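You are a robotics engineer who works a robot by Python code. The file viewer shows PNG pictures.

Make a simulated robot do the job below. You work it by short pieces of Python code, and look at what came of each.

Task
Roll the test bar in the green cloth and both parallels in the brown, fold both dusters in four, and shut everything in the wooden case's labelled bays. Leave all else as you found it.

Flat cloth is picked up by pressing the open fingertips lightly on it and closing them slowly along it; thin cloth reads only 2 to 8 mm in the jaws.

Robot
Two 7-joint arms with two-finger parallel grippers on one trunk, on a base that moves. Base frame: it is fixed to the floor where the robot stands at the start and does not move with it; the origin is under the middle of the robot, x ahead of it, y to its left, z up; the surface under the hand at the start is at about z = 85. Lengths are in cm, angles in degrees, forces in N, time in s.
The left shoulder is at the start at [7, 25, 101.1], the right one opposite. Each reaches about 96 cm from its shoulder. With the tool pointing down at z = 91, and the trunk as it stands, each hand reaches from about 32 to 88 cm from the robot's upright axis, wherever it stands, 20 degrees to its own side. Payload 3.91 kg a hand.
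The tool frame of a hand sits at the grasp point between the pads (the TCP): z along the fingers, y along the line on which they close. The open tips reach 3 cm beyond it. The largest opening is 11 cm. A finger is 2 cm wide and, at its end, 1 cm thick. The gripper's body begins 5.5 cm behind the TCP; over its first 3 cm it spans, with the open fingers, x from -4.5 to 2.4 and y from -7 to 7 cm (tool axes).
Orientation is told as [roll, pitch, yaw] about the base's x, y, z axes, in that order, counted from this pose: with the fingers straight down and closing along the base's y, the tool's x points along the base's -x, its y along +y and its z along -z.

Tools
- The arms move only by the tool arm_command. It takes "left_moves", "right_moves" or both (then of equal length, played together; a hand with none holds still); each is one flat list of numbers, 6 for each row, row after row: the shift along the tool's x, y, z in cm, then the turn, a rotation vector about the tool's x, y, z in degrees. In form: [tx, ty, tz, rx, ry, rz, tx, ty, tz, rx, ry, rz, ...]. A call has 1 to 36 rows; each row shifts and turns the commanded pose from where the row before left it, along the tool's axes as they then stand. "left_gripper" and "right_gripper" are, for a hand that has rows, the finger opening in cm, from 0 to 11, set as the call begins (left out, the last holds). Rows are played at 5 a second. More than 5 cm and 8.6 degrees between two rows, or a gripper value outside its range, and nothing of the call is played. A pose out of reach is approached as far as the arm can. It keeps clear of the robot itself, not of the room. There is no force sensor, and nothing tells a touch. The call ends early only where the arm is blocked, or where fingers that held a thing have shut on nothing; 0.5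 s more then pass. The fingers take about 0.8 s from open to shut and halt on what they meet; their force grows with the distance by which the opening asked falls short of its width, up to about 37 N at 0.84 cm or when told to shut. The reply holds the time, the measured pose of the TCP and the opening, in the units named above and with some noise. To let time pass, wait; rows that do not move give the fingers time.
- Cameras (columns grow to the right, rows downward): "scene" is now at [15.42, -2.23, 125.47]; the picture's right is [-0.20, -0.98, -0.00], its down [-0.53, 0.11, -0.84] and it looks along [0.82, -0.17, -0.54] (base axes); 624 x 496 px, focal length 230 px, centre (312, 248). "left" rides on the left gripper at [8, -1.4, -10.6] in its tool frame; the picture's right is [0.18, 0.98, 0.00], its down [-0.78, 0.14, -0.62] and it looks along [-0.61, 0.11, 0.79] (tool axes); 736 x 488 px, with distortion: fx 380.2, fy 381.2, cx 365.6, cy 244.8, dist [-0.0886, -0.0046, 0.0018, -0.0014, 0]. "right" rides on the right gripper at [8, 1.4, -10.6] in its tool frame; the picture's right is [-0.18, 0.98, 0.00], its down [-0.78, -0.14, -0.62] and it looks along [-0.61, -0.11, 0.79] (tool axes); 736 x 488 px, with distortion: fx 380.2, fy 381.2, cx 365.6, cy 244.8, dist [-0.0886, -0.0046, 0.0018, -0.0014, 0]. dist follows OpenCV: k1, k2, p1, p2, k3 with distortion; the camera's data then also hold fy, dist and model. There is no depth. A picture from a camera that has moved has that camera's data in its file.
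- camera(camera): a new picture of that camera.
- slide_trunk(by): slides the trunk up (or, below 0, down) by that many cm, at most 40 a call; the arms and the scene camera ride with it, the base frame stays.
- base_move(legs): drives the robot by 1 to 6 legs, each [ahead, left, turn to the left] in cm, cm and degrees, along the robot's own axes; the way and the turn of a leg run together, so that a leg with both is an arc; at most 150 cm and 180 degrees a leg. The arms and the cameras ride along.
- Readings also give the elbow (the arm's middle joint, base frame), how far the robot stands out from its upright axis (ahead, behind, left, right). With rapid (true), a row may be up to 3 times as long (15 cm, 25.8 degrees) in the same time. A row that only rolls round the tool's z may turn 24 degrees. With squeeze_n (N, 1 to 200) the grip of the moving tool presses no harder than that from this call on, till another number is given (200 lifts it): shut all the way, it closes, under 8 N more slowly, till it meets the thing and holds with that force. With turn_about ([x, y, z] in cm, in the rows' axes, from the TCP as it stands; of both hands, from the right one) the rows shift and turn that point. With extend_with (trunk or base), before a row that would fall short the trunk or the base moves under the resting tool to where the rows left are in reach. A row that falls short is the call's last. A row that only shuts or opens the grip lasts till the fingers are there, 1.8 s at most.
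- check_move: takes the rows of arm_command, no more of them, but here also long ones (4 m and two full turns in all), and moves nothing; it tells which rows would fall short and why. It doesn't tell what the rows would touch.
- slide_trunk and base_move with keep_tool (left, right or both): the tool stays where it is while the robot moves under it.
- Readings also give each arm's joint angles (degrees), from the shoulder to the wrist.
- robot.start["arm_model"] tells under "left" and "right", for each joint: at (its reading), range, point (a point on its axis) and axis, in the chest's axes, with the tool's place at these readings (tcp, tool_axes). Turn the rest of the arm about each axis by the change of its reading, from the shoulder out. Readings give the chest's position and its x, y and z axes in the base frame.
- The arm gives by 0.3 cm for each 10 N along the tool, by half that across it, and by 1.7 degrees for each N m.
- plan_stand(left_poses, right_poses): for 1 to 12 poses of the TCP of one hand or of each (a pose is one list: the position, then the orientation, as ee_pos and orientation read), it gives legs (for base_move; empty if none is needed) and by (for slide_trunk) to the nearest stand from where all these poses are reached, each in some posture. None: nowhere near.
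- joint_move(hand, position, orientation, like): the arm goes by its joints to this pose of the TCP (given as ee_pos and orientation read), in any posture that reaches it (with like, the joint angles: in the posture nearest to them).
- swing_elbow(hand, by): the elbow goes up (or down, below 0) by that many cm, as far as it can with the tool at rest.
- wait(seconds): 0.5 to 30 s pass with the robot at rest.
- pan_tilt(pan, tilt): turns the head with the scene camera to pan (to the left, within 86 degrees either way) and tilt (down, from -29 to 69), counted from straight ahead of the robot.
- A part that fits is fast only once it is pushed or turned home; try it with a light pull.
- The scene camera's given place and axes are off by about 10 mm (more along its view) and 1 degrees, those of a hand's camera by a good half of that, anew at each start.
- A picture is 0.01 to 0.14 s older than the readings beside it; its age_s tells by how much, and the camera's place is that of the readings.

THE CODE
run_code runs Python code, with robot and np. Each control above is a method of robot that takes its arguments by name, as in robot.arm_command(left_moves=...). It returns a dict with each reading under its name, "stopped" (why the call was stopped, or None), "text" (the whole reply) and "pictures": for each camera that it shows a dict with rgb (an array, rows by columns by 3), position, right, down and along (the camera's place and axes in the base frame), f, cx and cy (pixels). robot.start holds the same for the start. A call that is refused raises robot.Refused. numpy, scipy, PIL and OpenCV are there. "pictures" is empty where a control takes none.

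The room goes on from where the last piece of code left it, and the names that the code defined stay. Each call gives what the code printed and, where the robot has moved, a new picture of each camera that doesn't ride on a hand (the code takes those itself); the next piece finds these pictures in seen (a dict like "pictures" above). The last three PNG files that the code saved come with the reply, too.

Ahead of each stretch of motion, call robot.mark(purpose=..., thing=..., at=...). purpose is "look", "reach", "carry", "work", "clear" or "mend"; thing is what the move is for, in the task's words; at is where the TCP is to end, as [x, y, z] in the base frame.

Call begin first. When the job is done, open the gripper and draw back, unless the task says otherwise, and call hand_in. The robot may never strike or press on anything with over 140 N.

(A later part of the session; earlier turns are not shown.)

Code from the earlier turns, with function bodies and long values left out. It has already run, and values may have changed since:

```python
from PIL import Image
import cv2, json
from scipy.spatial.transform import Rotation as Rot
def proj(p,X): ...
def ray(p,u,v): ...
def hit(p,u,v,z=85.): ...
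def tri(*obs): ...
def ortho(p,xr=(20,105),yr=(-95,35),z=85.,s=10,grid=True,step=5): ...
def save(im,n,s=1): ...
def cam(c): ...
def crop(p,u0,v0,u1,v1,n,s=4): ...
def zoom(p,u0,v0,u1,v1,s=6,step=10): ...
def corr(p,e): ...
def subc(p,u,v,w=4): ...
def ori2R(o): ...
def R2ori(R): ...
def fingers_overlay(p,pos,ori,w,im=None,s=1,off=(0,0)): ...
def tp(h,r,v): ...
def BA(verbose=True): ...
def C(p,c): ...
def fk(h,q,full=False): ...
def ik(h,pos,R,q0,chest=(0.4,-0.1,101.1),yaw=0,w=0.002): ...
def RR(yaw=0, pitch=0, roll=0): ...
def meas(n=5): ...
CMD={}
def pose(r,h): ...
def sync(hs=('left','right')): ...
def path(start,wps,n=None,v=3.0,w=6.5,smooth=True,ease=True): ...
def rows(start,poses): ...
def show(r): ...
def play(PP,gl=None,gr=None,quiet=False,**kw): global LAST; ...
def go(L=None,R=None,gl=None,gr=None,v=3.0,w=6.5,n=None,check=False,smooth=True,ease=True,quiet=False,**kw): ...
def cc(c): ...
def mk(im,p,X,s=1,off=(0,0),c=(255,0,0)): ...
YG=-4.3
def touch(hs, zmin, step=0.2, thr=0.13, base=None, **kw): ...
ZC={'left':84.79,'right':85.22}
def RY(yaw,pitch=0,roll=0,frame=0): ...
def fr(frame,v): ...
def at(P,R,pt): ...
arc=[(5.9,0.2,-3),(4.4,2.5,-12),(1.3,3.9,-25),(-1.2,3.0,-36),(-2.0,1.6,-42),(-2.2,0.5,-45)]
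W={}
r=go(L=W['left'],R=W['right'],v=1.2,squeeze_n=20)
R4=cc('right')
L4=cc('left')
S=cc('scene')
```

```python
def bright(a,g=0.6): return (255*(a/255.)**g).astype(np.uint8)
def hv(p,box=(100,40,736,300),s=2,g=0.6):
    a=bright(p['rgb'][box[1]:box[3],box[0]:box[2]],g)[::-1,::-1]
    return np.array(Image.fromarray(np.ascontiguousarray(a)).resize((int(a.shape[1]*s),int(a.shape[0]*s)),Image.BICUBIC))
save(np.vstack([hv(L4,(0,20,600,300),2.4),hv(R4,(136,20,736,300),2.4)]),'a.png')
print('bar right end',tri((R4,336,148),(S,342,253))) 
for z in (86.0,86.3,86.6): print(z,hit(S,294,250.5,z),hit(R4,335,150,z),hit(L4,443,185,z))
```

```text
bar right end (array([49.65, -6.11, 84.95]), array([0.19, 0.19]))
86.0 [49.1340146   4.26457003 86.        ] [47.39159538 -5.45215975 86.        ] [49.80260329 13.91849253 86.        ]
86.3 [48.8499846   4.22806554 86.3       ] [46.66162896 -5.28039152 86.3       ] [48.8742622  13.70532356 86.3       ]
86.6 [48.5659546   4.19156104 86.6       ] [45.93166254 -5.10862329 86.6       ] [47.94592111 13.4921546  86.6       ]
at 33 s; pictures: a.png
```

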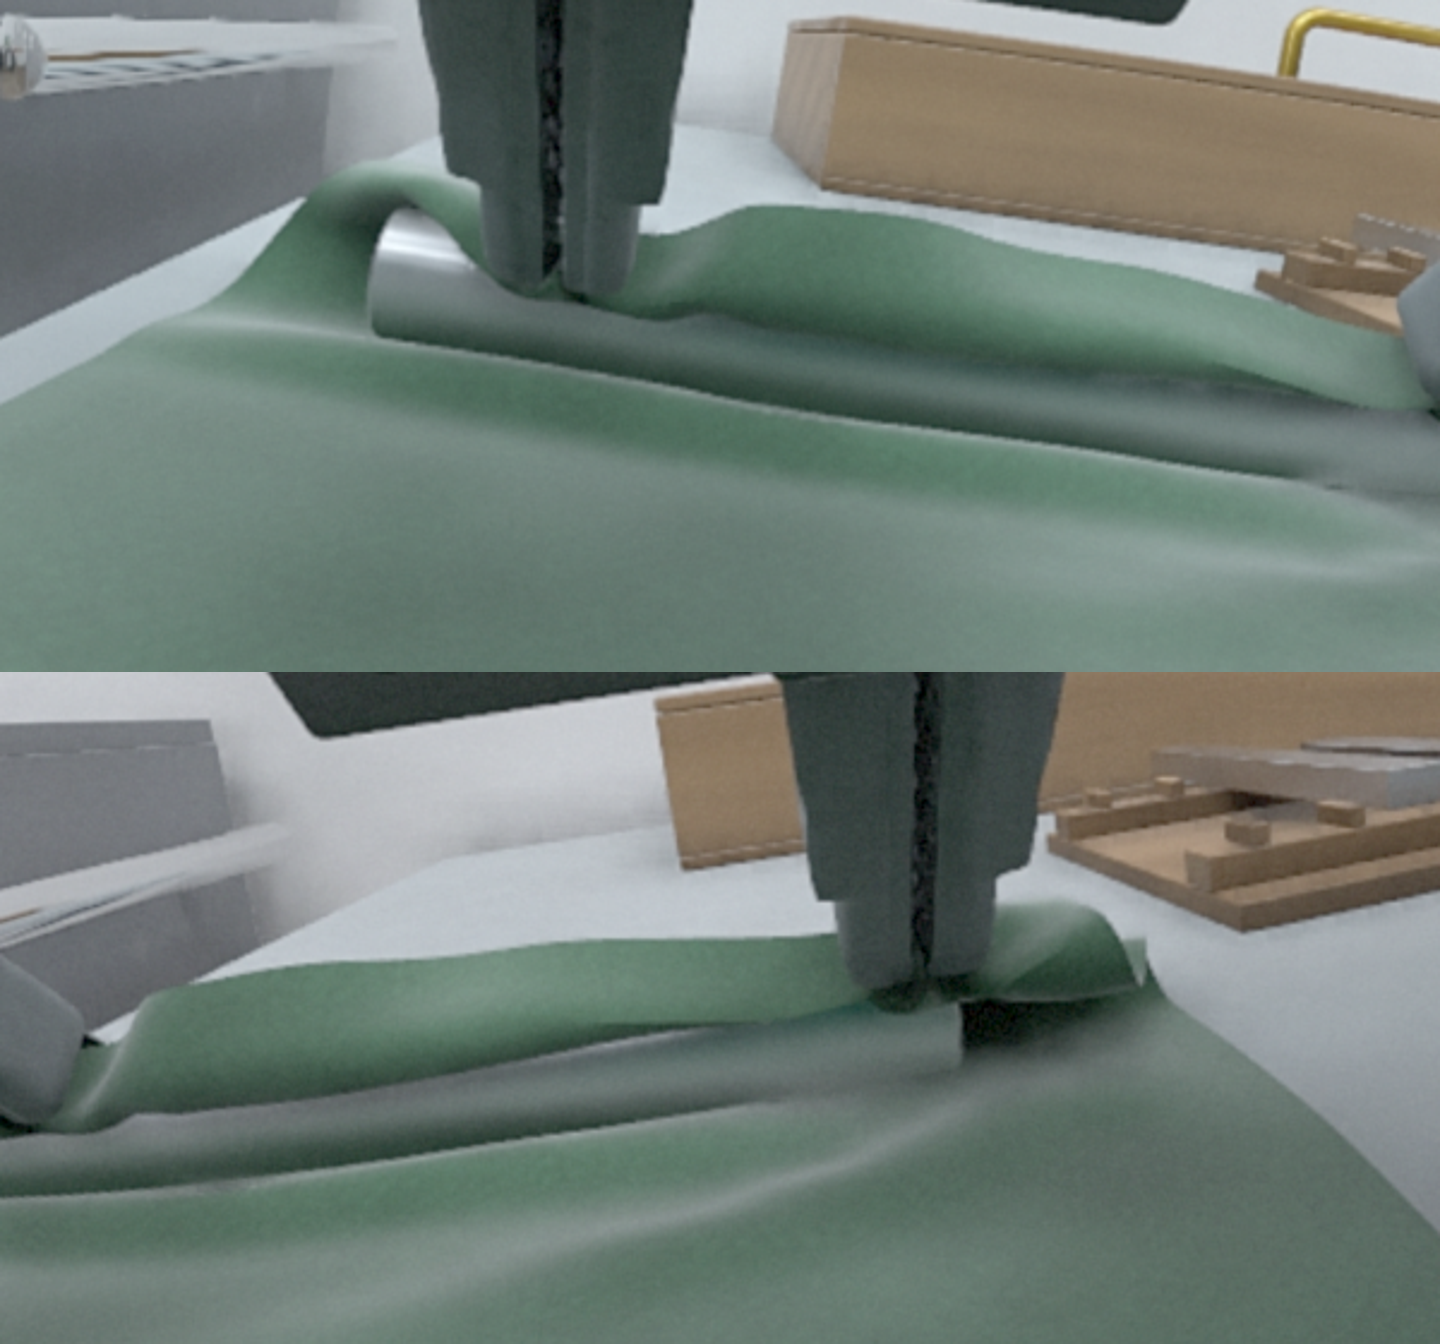

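```python
W={h:[(CMD[h][0]+fr(YG,[-3.2,0,-0.7]),None)] for h in('left','right')}
robot.mark(purpose='work',thing='green cloth',at=W['right'][-1][0].round(1).tolist())
r=go(L=W['left'],R=W['right'],v=0.45)
R4=cc('right'); L4=cc('left'); S=cc('scene')
save(np.vstack([hv(L4,(0,20,600,300),2.4),hv(R4,(136,20,736,300),2.4)]),'a.png')
save(zoom(S,190,190,390,350,6),'b.png')
```

```text
t=34.7 stopped=None
 L [44.93, 10.73, 88.89] [-0.1, -44.9, -4.2] w=0.17 dev=[ 1.06 -0.03  0.3 ] [-0.1  0.1  0. ] q=[110, 35, -106, 144, -128, 87, -71] el=[39, 47, 112]
 R [43.2, -4.56, 89.38] [0.1, -44.8, -4.3] w=0.17 dev=[0.53 0.08 0.36] [0.1 0.2 0.1] q=[125, 14, -114, 139, -115, 82, -48] el=[40, -33, 123] chest [0.34, 0.04, 101.08] ['left hand out of reach, approached as far as the arm can: row 7 (row 7: joint 4 at its end (1 is at the shoulder); short by 0.6 cm and 0.0 degrees)', "left joints allow a turn about the tool's z of: [140.0, -270.0]", "right joints allow a turn about the tool's z of: [240.0, -140.0]"]
at 35 s; pictures: scene, a.png, b.png
```

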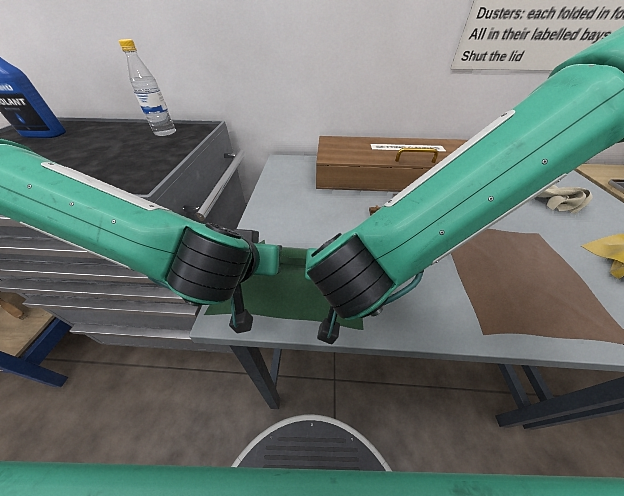

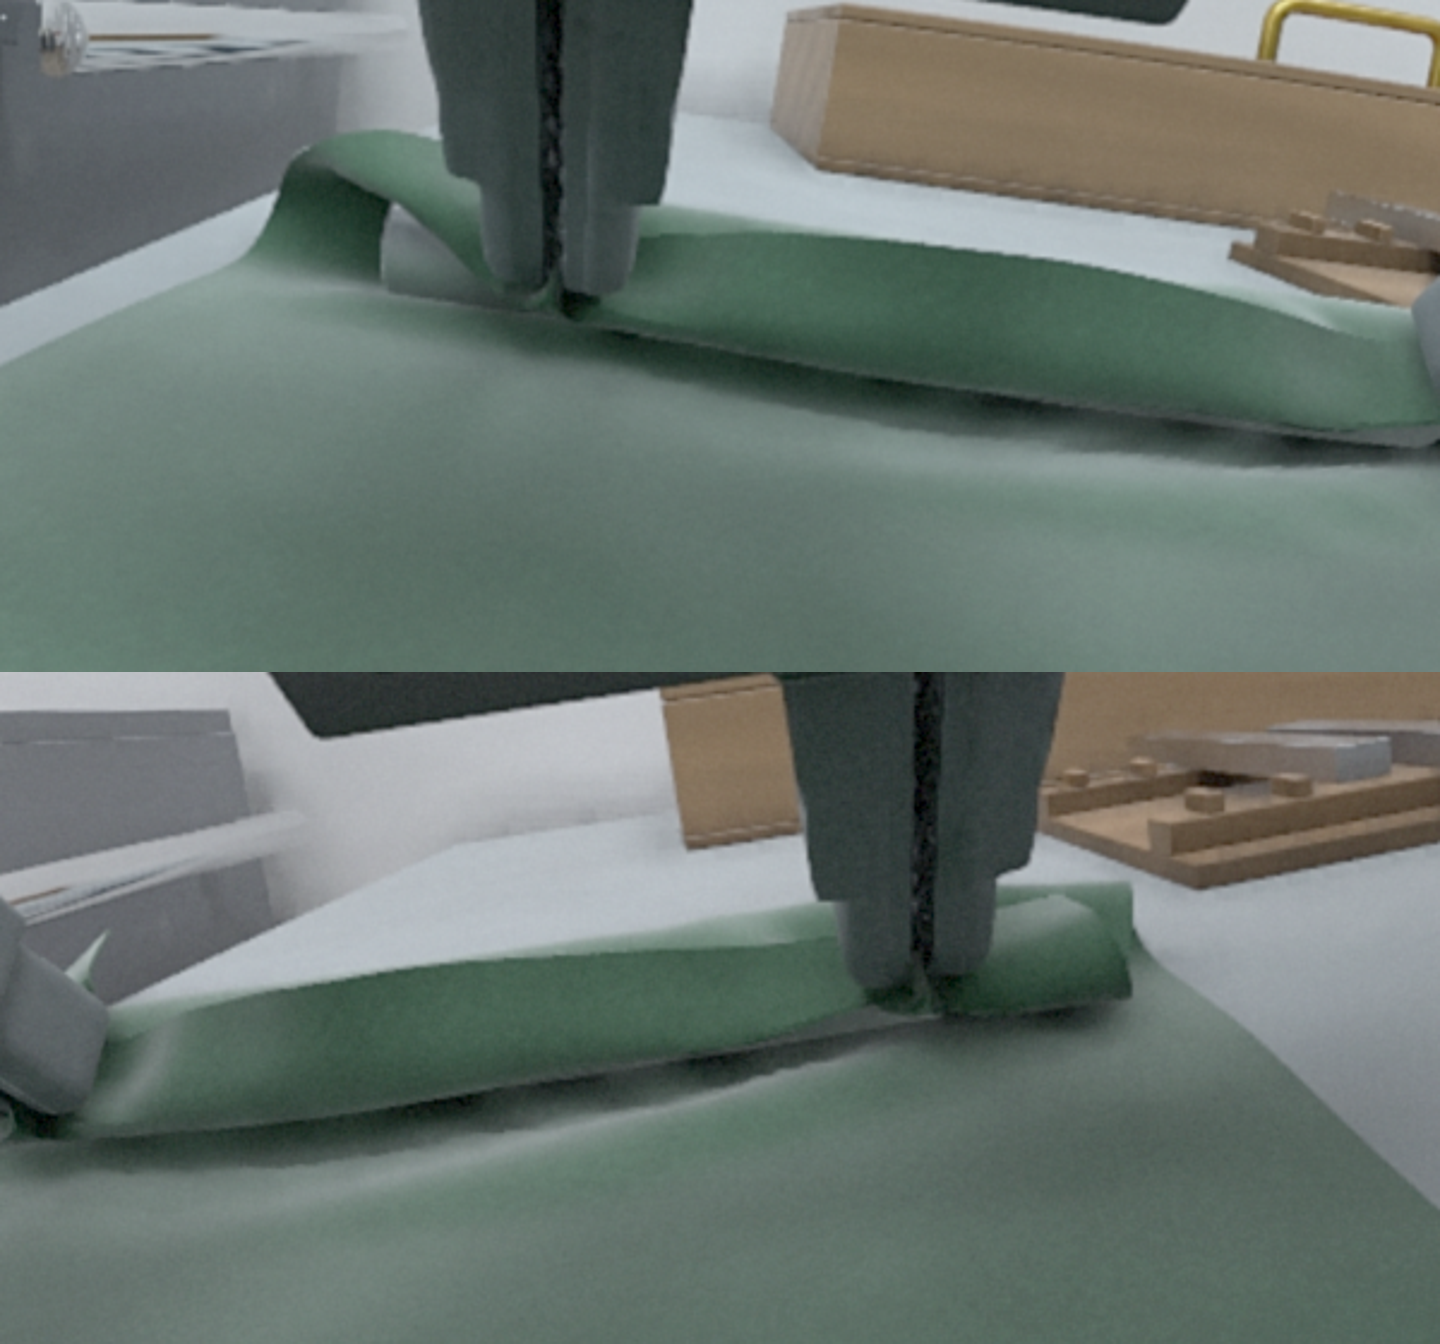

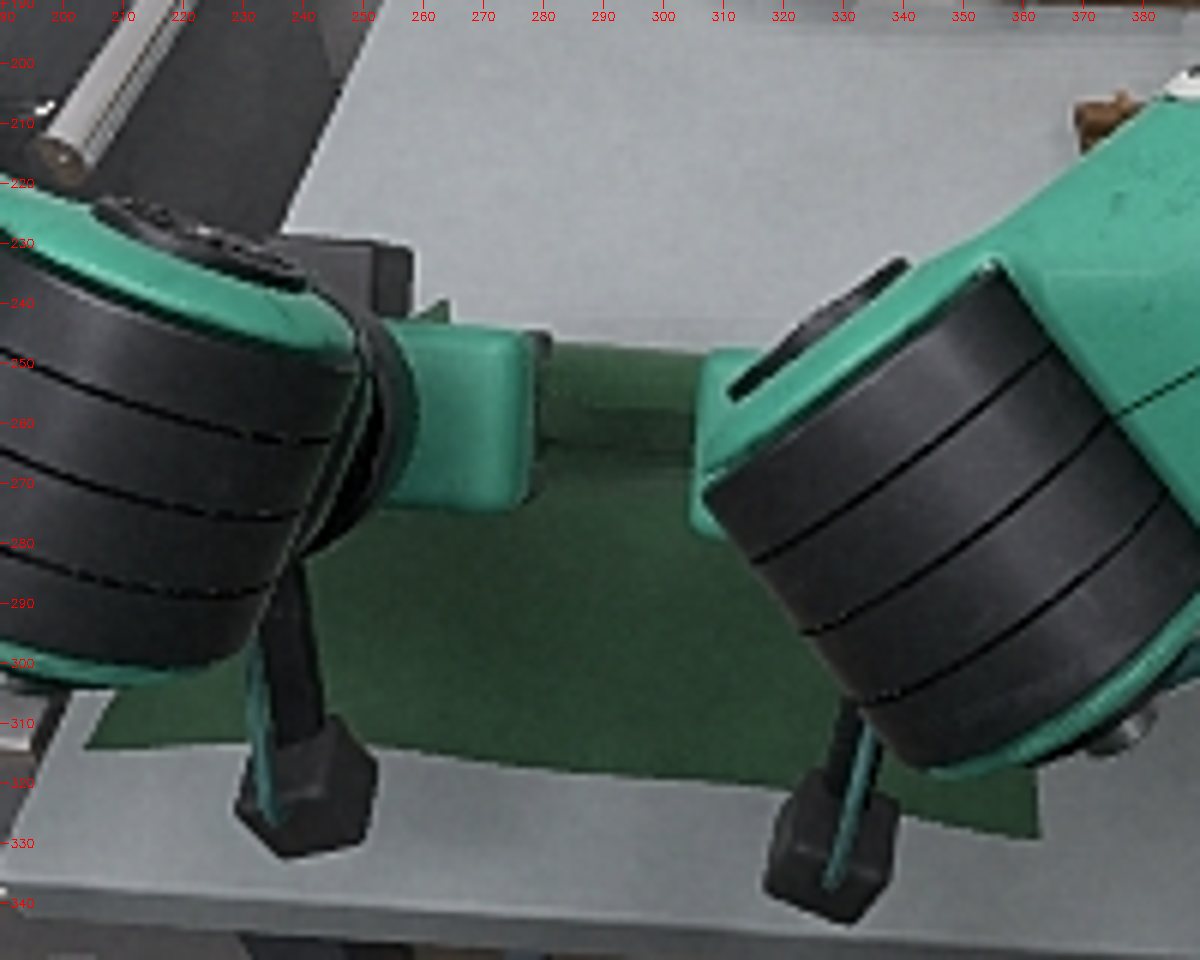

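```python
sync()
robot.mark(purpose='clear',thing='green cloth',at=[44,12,95])
go(L=[],gl=3.0,n=1,quiet=True)
r=go(L=[(CMD['left'][0]+[-0.8,0,1.5],RY(0,-37,0,YG)),((45,13,95),RY(10,-15,0,YG))],v=1.5)
R4=cc('right'); L4=cc('left'); S=cc('scene')
save(np.vstack([hv(L4,(0,0,600,280),2.4),hv(R4,(136,20,736,300),2.4)]),'a.png')
save(zoom(S,190,190,390,350,6),'b.png')
```

```text
t=37.1 stopped=None
 L [44.99, 12.98, 95.0] [-2.9, -14.7, 6.2] w=2.97 dev=[-0.01 -0.02  0.  ] [-0.2  0.   0.1] q=[116, 42, -96, 129, -83, 84, -87] el=[35, 50, 115]
 R [43.19, -4.58, 89.32] [0.1, -44.8, -4.3] w=0.17 dev=[-0.01 -0.02 -0.06] [0. 0. 0.] q=[125, 14, -114, 139, -115, 82, -48] el=[39, -33, 123] chest [0.34, 0.04, 101.17] ["left joints allow a turn about the tool's z of: [80.0, -260.0]"]
at 37 s; pictures: scene, a.png, b.png
```

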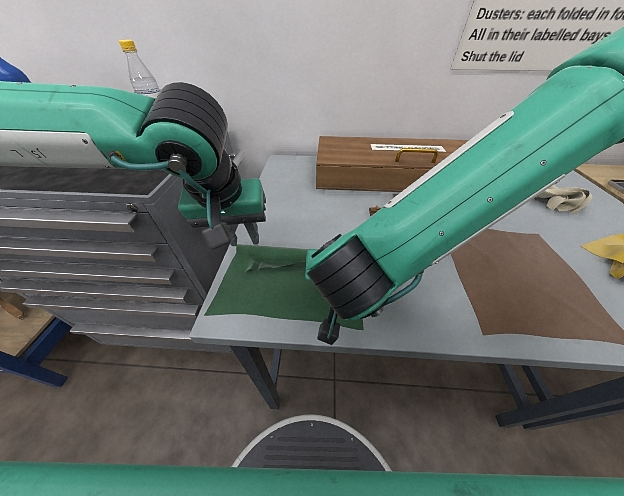

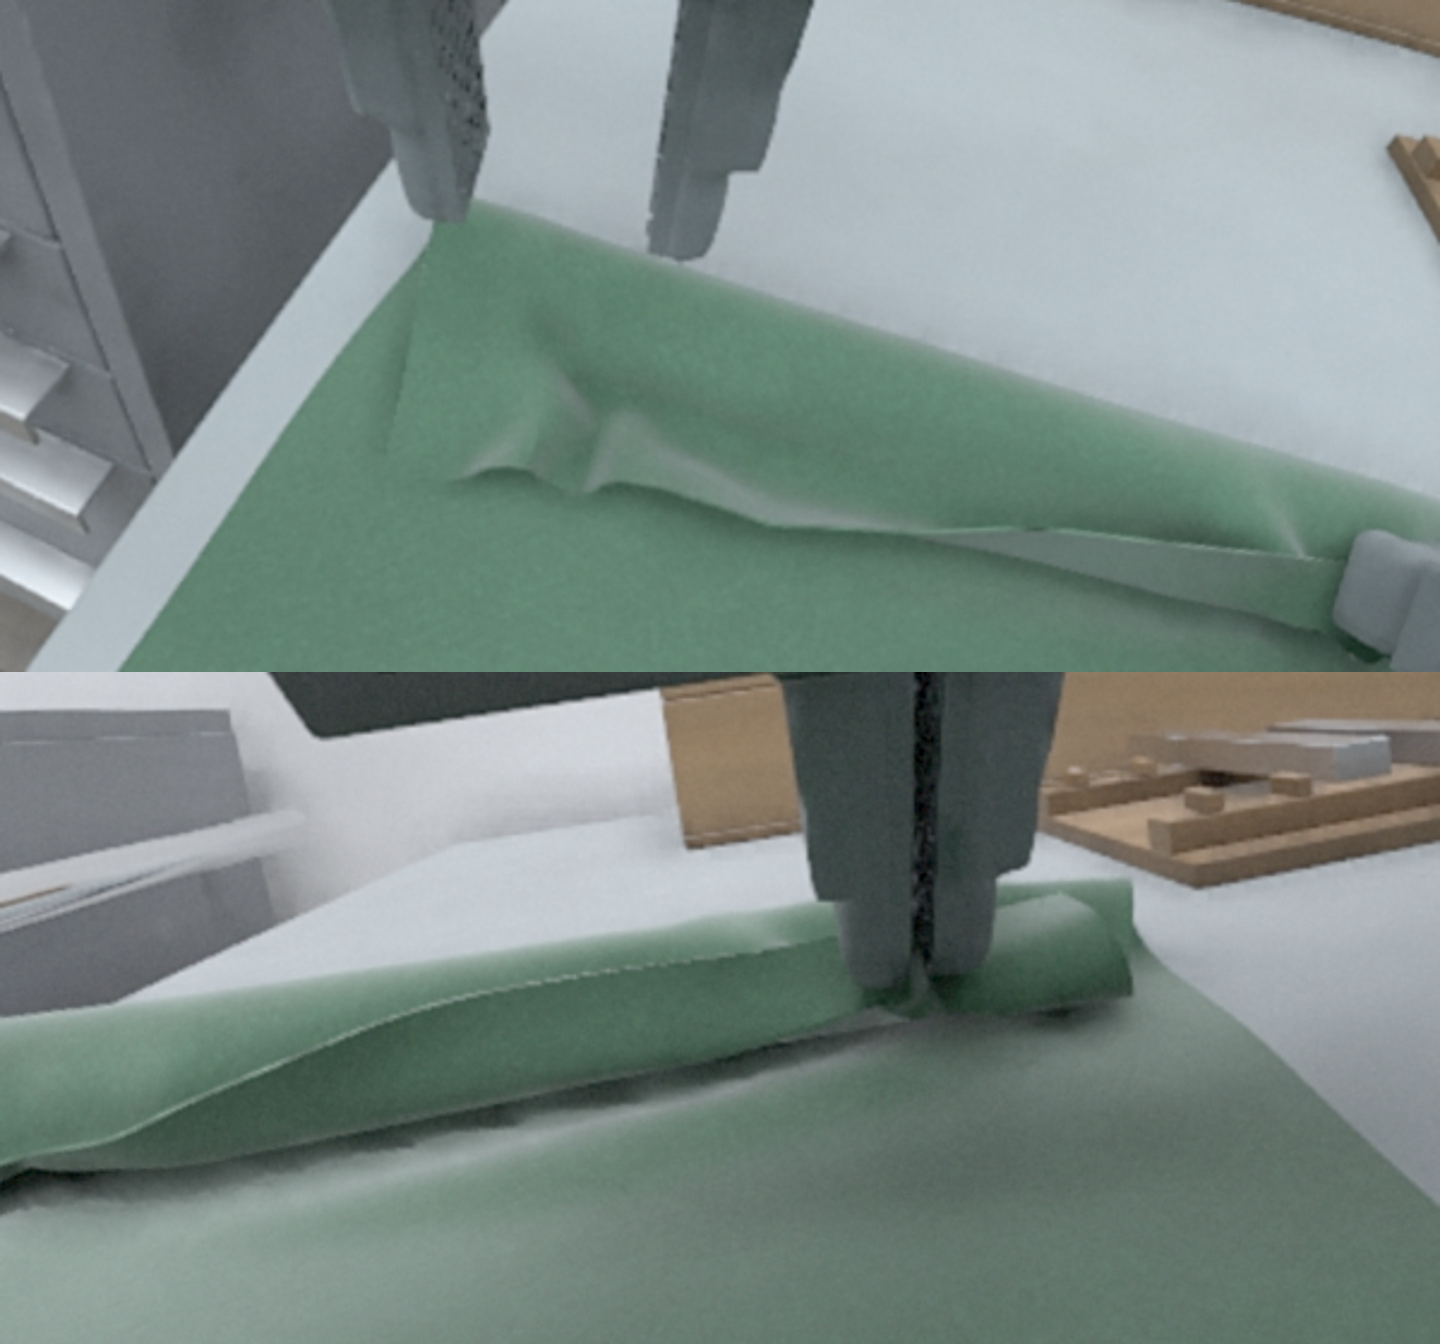

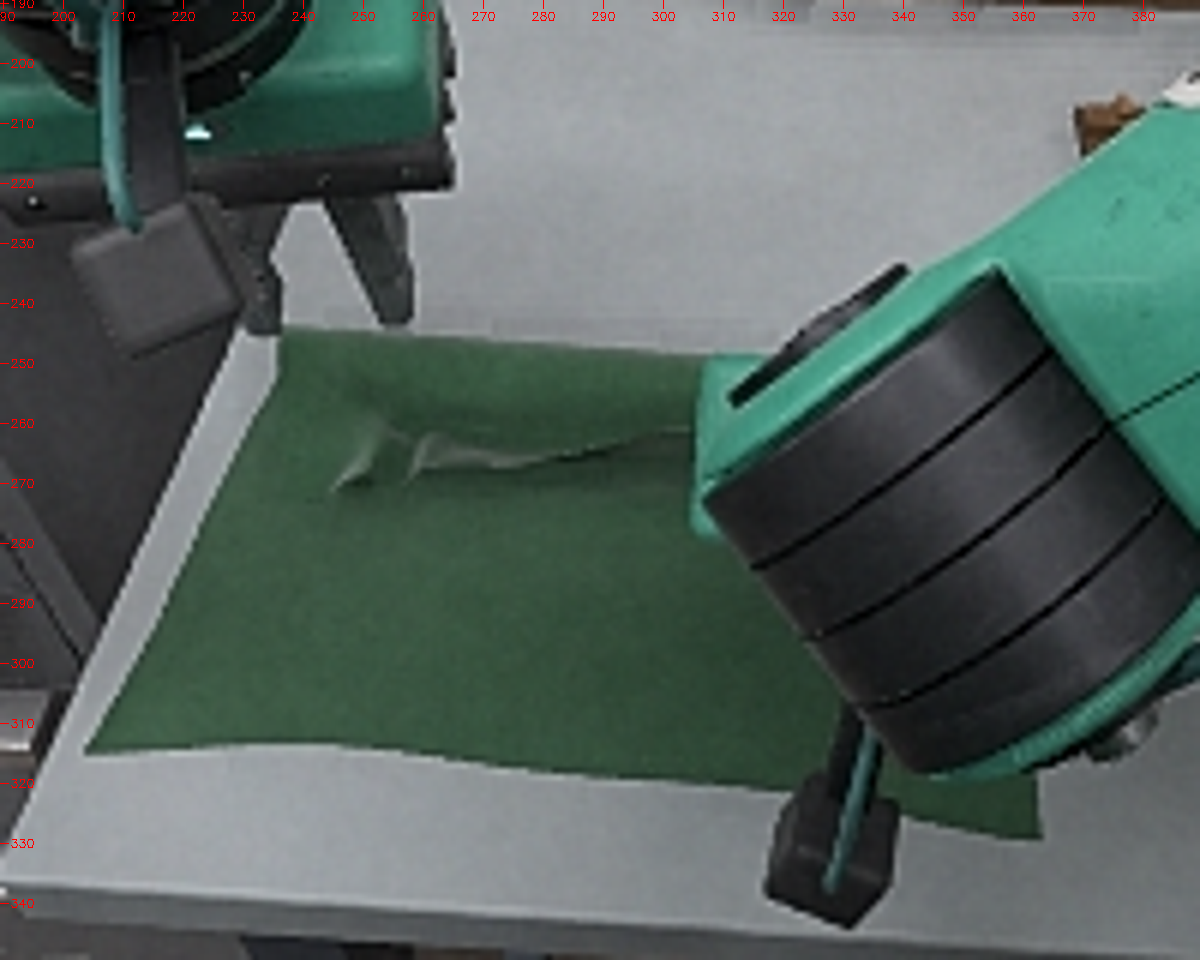

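```python
robot.mark(purpose='clear',thing='green cloth',at=[43,-17,92])
go(R=[],gr=3.0,n=1,quiet=True)
Rw=[(CMD['right'][0]+[-0.8,0,1.5],RY(0,-39,0,YG)),((42.5,-9,93.5),RY(0,-30,0,10)),((44,-16,91.5),RY(0,-30,0,45))]
Lw=[((46,10,95),RY(0,-7,0,YG)),((47.3,4.0,93.5),RY(0,0,0,YG))]
go(R=Rw,check=True)
robot.mark(purpose='reach',thing='test bar in the green cloth',at=[47.3,4,90.5])
n=14
PP={'right':path(CMD['right'],Rw,12)}; PP['right']+=[PP['right'][-1]]*2; PP['left']=[CMD['left']]*7+path(CMD['left'],Lw,7)
play(PP,gl=11)
R4=cc('right'); L4=cc('left'); S=cc('scene')
save(np.vstack([hv(L4,(0,0,736,280),2),hv(R4,(0,0,736,300),2)]),'a.png')
save(ortho(S,(28,60),(-18,24),z=85,s=30,step=2),'b.png')
```

```text
11 rows; every row is in reach
t=41.6 stopped=None
 L [47.34, 3.97, 93.51] [0.1, -0.1, -4.3] w=11.0 dev=[ 0.04 -0.03  0.01] [ 0.1 -0.1  0. ] q=[111, 26, -95, 112, -71, 87, -100] el=[42, 41, 114]
 R [43.92, -16.15, 91.46] [-0.4, -30.2, 45.2] w=2.97 dev=[-0.08 -0.15 -0.04] [-0.1 -0.4 -0. ] q=[125, 58, -114, 139, -93, 56, -141] el=[26, -58, 114] chest [0.35, -0.06, 101.12] ["left joints allow a turn about the tool's z of: [70.0, -310.0]", "right joints allow a turn about the tool's z of: [310.0, -30.0]"]
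at 42 s; pictures: scene, a.png, b.png
```

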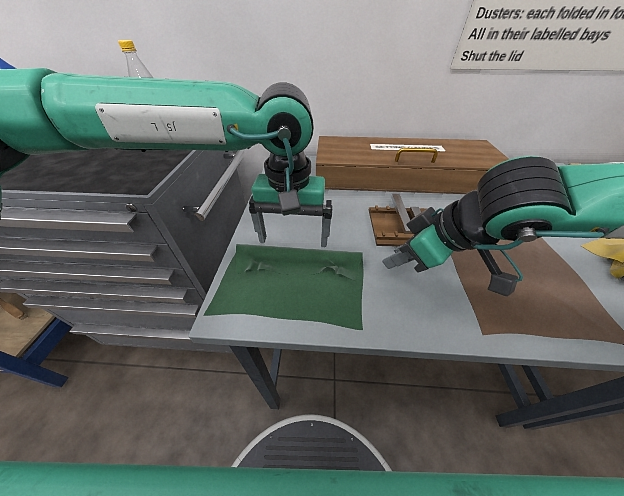

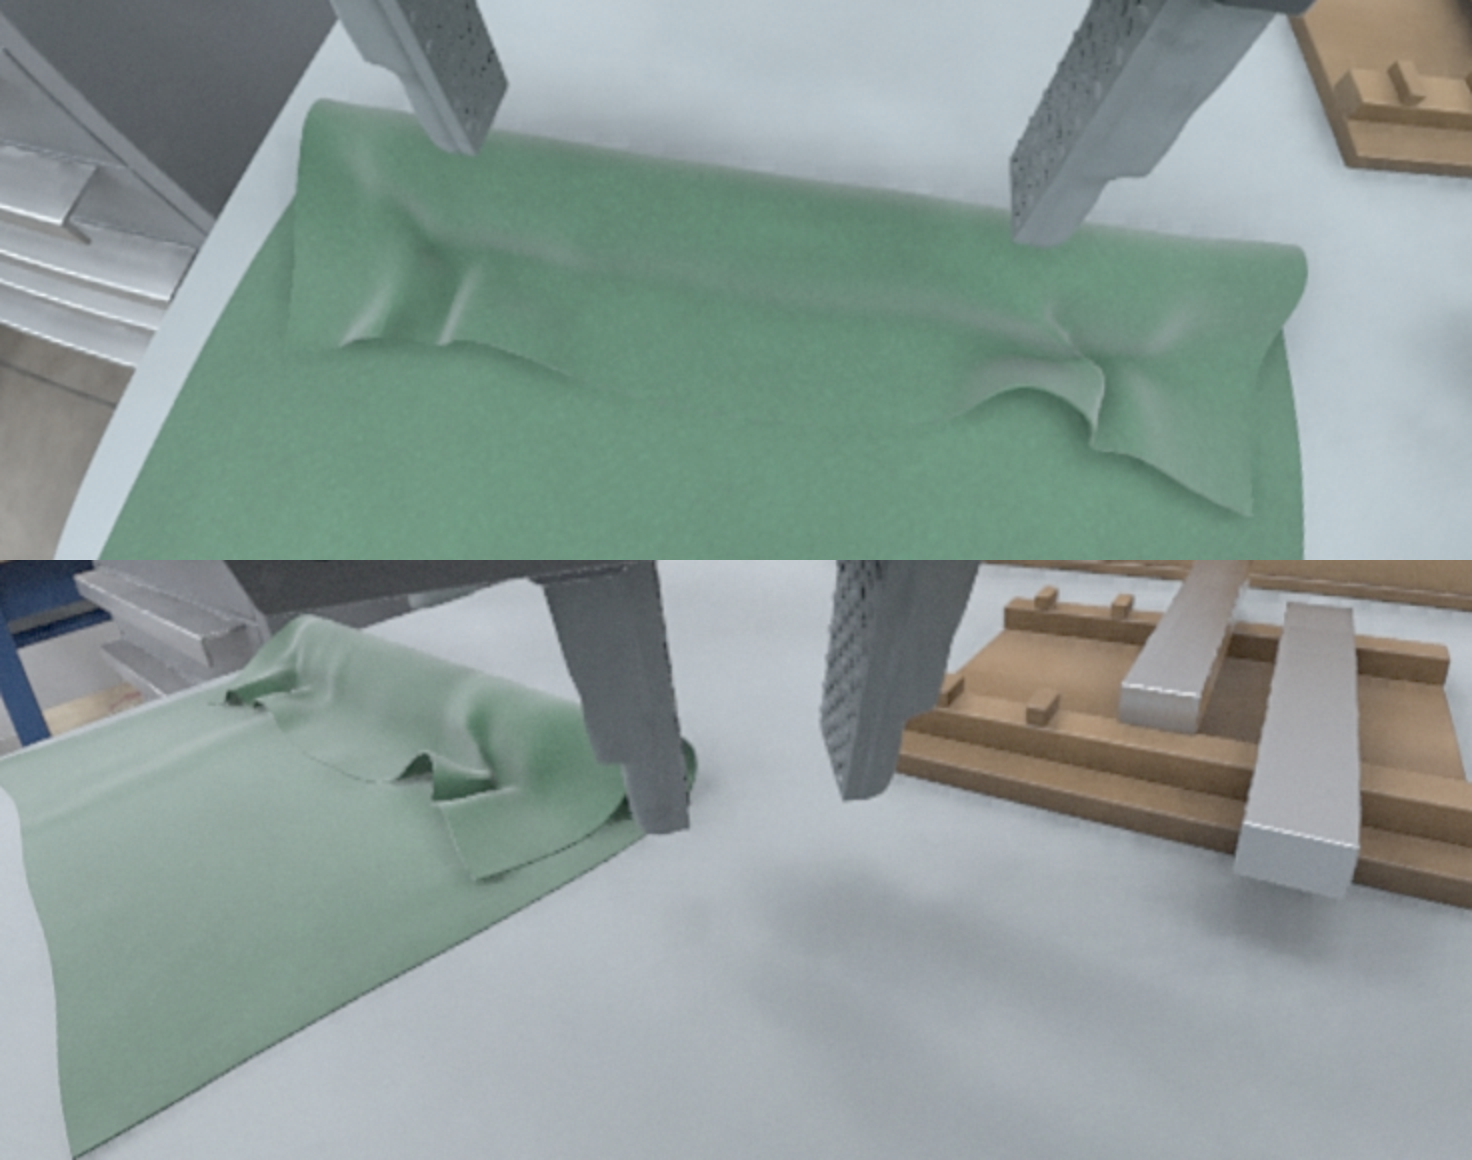

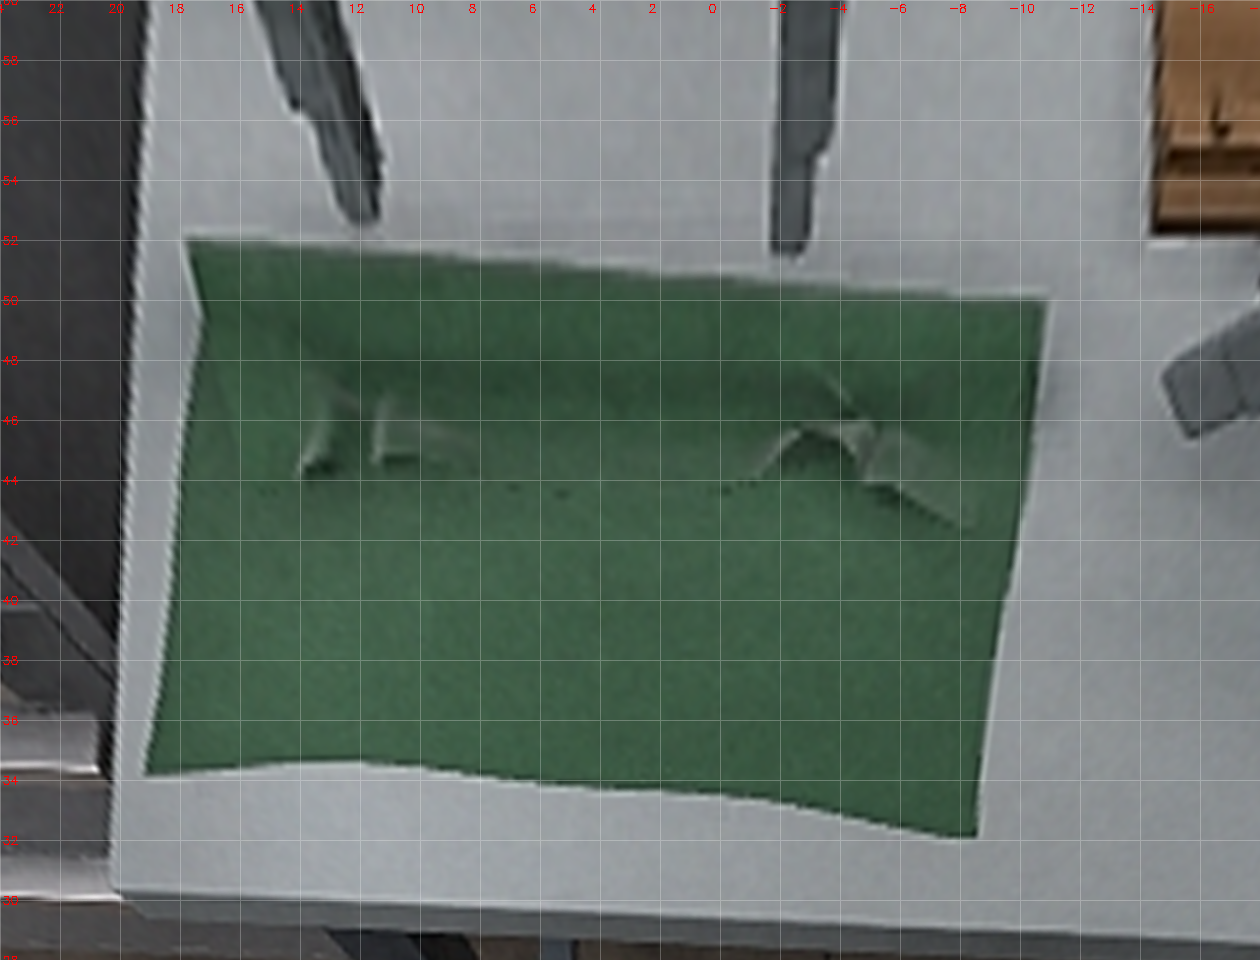

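```python
def greenmask(p,kind='green'):
    a=cv2.GaussianBlur(p['rgb'],(3,3),0).astype(int); r_,g,b=a[...,0],a[...,1],a[...,2]
    if kind=='green': return (g-r_>10)&(g-b>6)
    if kind=='brown': return (r_-b>10)
    if kind=='yellow': return (r_-b>40)&(g-b>30)
def far_sil(p,ys,x0,x1,z,kind='green'):
    m=greenmask(p,kind); out=[]
    for y in ys:
        xs=np.arange(x1,x0,-0.02); uv=proj(p,np.stack([xs,np.full_like(xs,y),np.full_like(xs,z)],1))
        ok=m[np.clip(np.round(uv[:,1]).astype(int),0,m.shape[0]-1),np.clip(np.round(uv[:,0]).astype(int),0,m.shape[1]-1)]
        out.append(xs[np.argmax(ok)] if ok.any() else np.nan)
    return np.array(out)
def centre(p,xs,z,r):
    th=np.arctan2(p['position'][2]-z,xs-p['position'][0]); return xs-r/np.tan(th/2)
ys=np.array([14,8,6,4,2,0,-6]); 
print('left',centre(L4,far_sil(L4,ys,44,54,84.75),84.75,1.38).round(2)); print('scene',centre(S,far_sil(S,ys,44,54,84.95),84.95,1.38).round(2))
```

```text
left [48.09 48.23 48.05 47.94 47.76 47.71 47.21]
scene [48.59 48.1  47.84 47.88 47.61 47.35 47.18]
at 42 s; pictures: none, as the robot has not moved
```

```python
RG=RY(0,0,0,YG); c0=np.array([47.9,4.0,90.27])
robot.mark(purpose='work',thing='test bar in the green cloth',at=[51,3.7,90.3])
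r=go(L=[(c0+fr(YG,[-0.9,0,0]),RG)],v=0.9)
```

```text
t=43.1 stopped=None
 L [46.96, 3.97, 90.33] [-0.1, -0.1, -4.3] w=11.0 dev=[-0.04 -0.1   0.06] [-0.1 -0.1 -0. ] q=[108, 26, -97, 114, -75, 84, -98] el=[42, 41, 113]
 R [43.91, -16.15, 91.46] [-0.5, -30.2, 45.2] w=2.97 dev=[-0.09 -0.15 -0.04] [-0.2 -0.4 -0.1] q=[125, 58, -114, 139, -93, 56, -141] el=[26, -58, 114] chest [0.33, -0.07, 101.13] ["left joints allow a turn about the tool's z of: [70.0, -310.0]"]
at 43 s; pictures: scene
```

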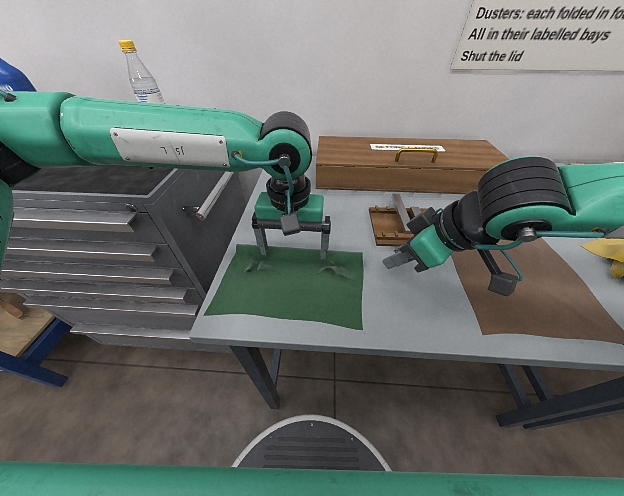

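```python
r=go(L=[(c0+fr(YG,[-0.8,0,-0.15]),RG),(c0+fr(YG,[3.0,0,-0.15]),RG)],v=0.5,smooth=False)
def views(xr=(28,60),yr=(-18,24),z=85,lb=(0,0,736,280),rb=(0,0,736,300)):
    global R4,L4,S
    R4=cc('right'); L4=cc('left'); S=cc('scene')
    save(np.vstack([hv(L4,lb,2),hv(R4,rb,2)]),'a.png')
    save(ortho(S,xr,yr,z=z,s=25,step=2),'b.png')
views()
print('left',centre(L4,far_sil(L4,ys,44,56,84.75),84.75,1.38).round(2)); print('scene',centre(S,far_sil(S,ys,44,56,84.95),84.95,1.38).round(2))
```

```text
t=48.7 stopped=None
 L [50.88, 3.73, 90.31] [-0.3, 0.0, -4.3] w=11.0 dev=[-0.01 -0.05  0.19] [-0.3  0.  -0. ] q=[107, 25, -98, 107, -75, 85, -104] el=[42, 40, 112]
 R [43.9, -16.15, 91.46] [-0.5, -30.2, 45.2] w=2.97 dev=[-0.1  -0.15 -0.04] [-0.2 -0.4 -0.1] q=[125, 58, -115, 139, -93, 56, -141] el=[26, -58, 114] chest [0.34, -0.08, 101.21] ["left joints allow a turn about the tool's z of: [70.0, -310.0]"]
left [50.52 50.17 50.12 49.94 49.79 49.66 49.35]
scene [50.52 50.   50.03 49.75 49.49 49.53 49.02]
at 49 s; pictures: scene, a.png, b.png
```

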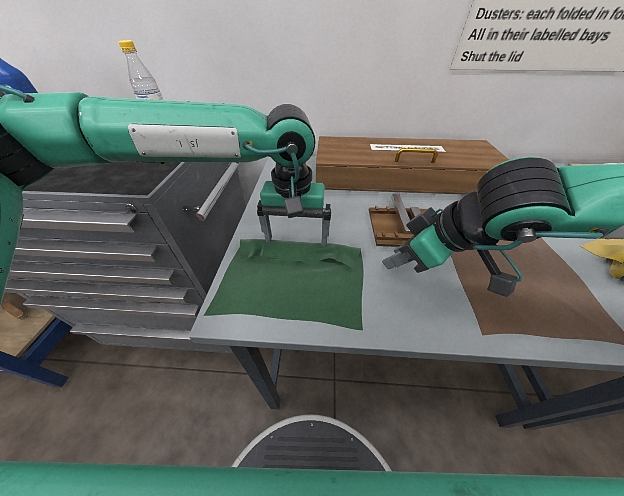

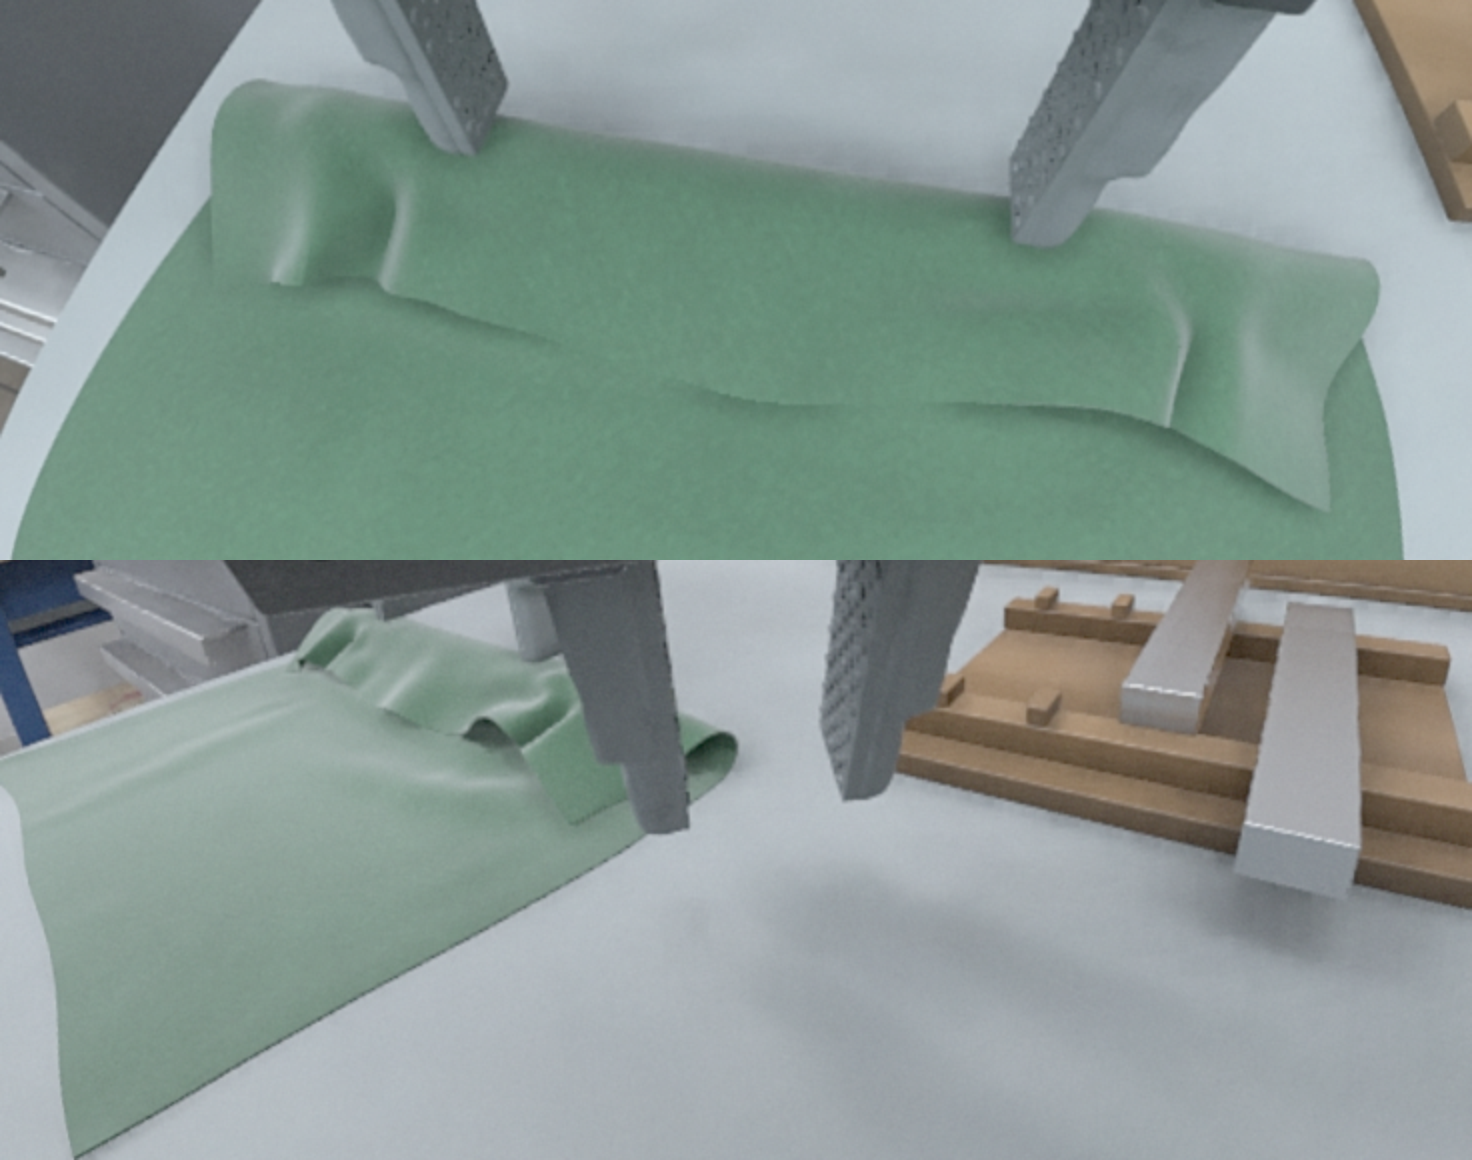

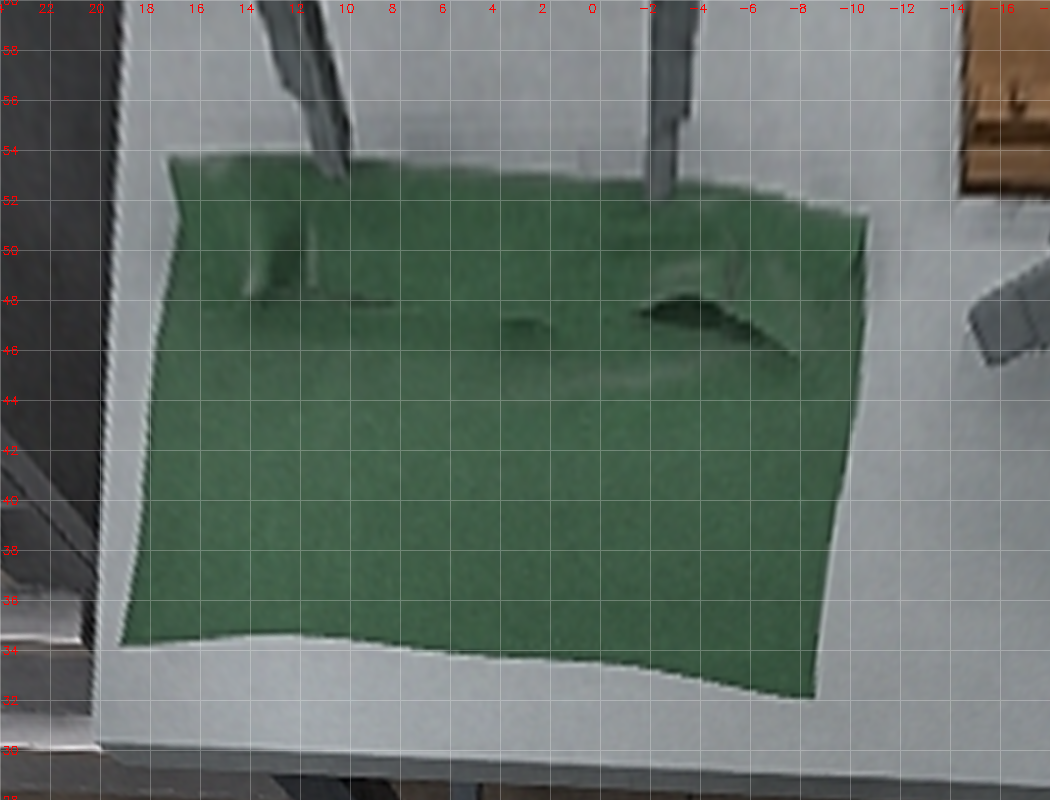

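```python
robot.mark(purpose='work',thing='test bar in the green cloth',at=[47,4,90.3])
r=go(L=[(c0+fr(YG,[0.6,0,-0.15]),RG)],v=0.6,smooth=False)
views()
print('left',centre(L4,far_sil(L4,ys,44,56,84.75),84.75,1.38).round(2))
```

```text
t=50.0 stopped=None
 L [48.51, 3.89, 90.31] [-0.3, -0.2, -4.3] w=11.0 dev=[ 0.01 -0.07  0.19] [-0.3 -0.2 -0. ] q=[108, 26, -97, 111, -75, 84, -100] el=[42, 41, 112]
 R [43.91, -16.14, 91.46] [-0.5, -30.2, 45.2] w=2.97 dev=[-0.09 -0.14 -0.04] [-0.2 -0.4 -0.1] q=[125, 58, -115, 139, -93, 56, -141] el=[26, -58, 114] chest [0.34, -0.07, 101.21] ["left joints allow a turn about the tool's z of: [70.0, -310.0]"]
left [49.01 48.84 48.7  48.61 48.42 48.35 47.94]
at 50 s; pictures: scene, a.png, b.png
```

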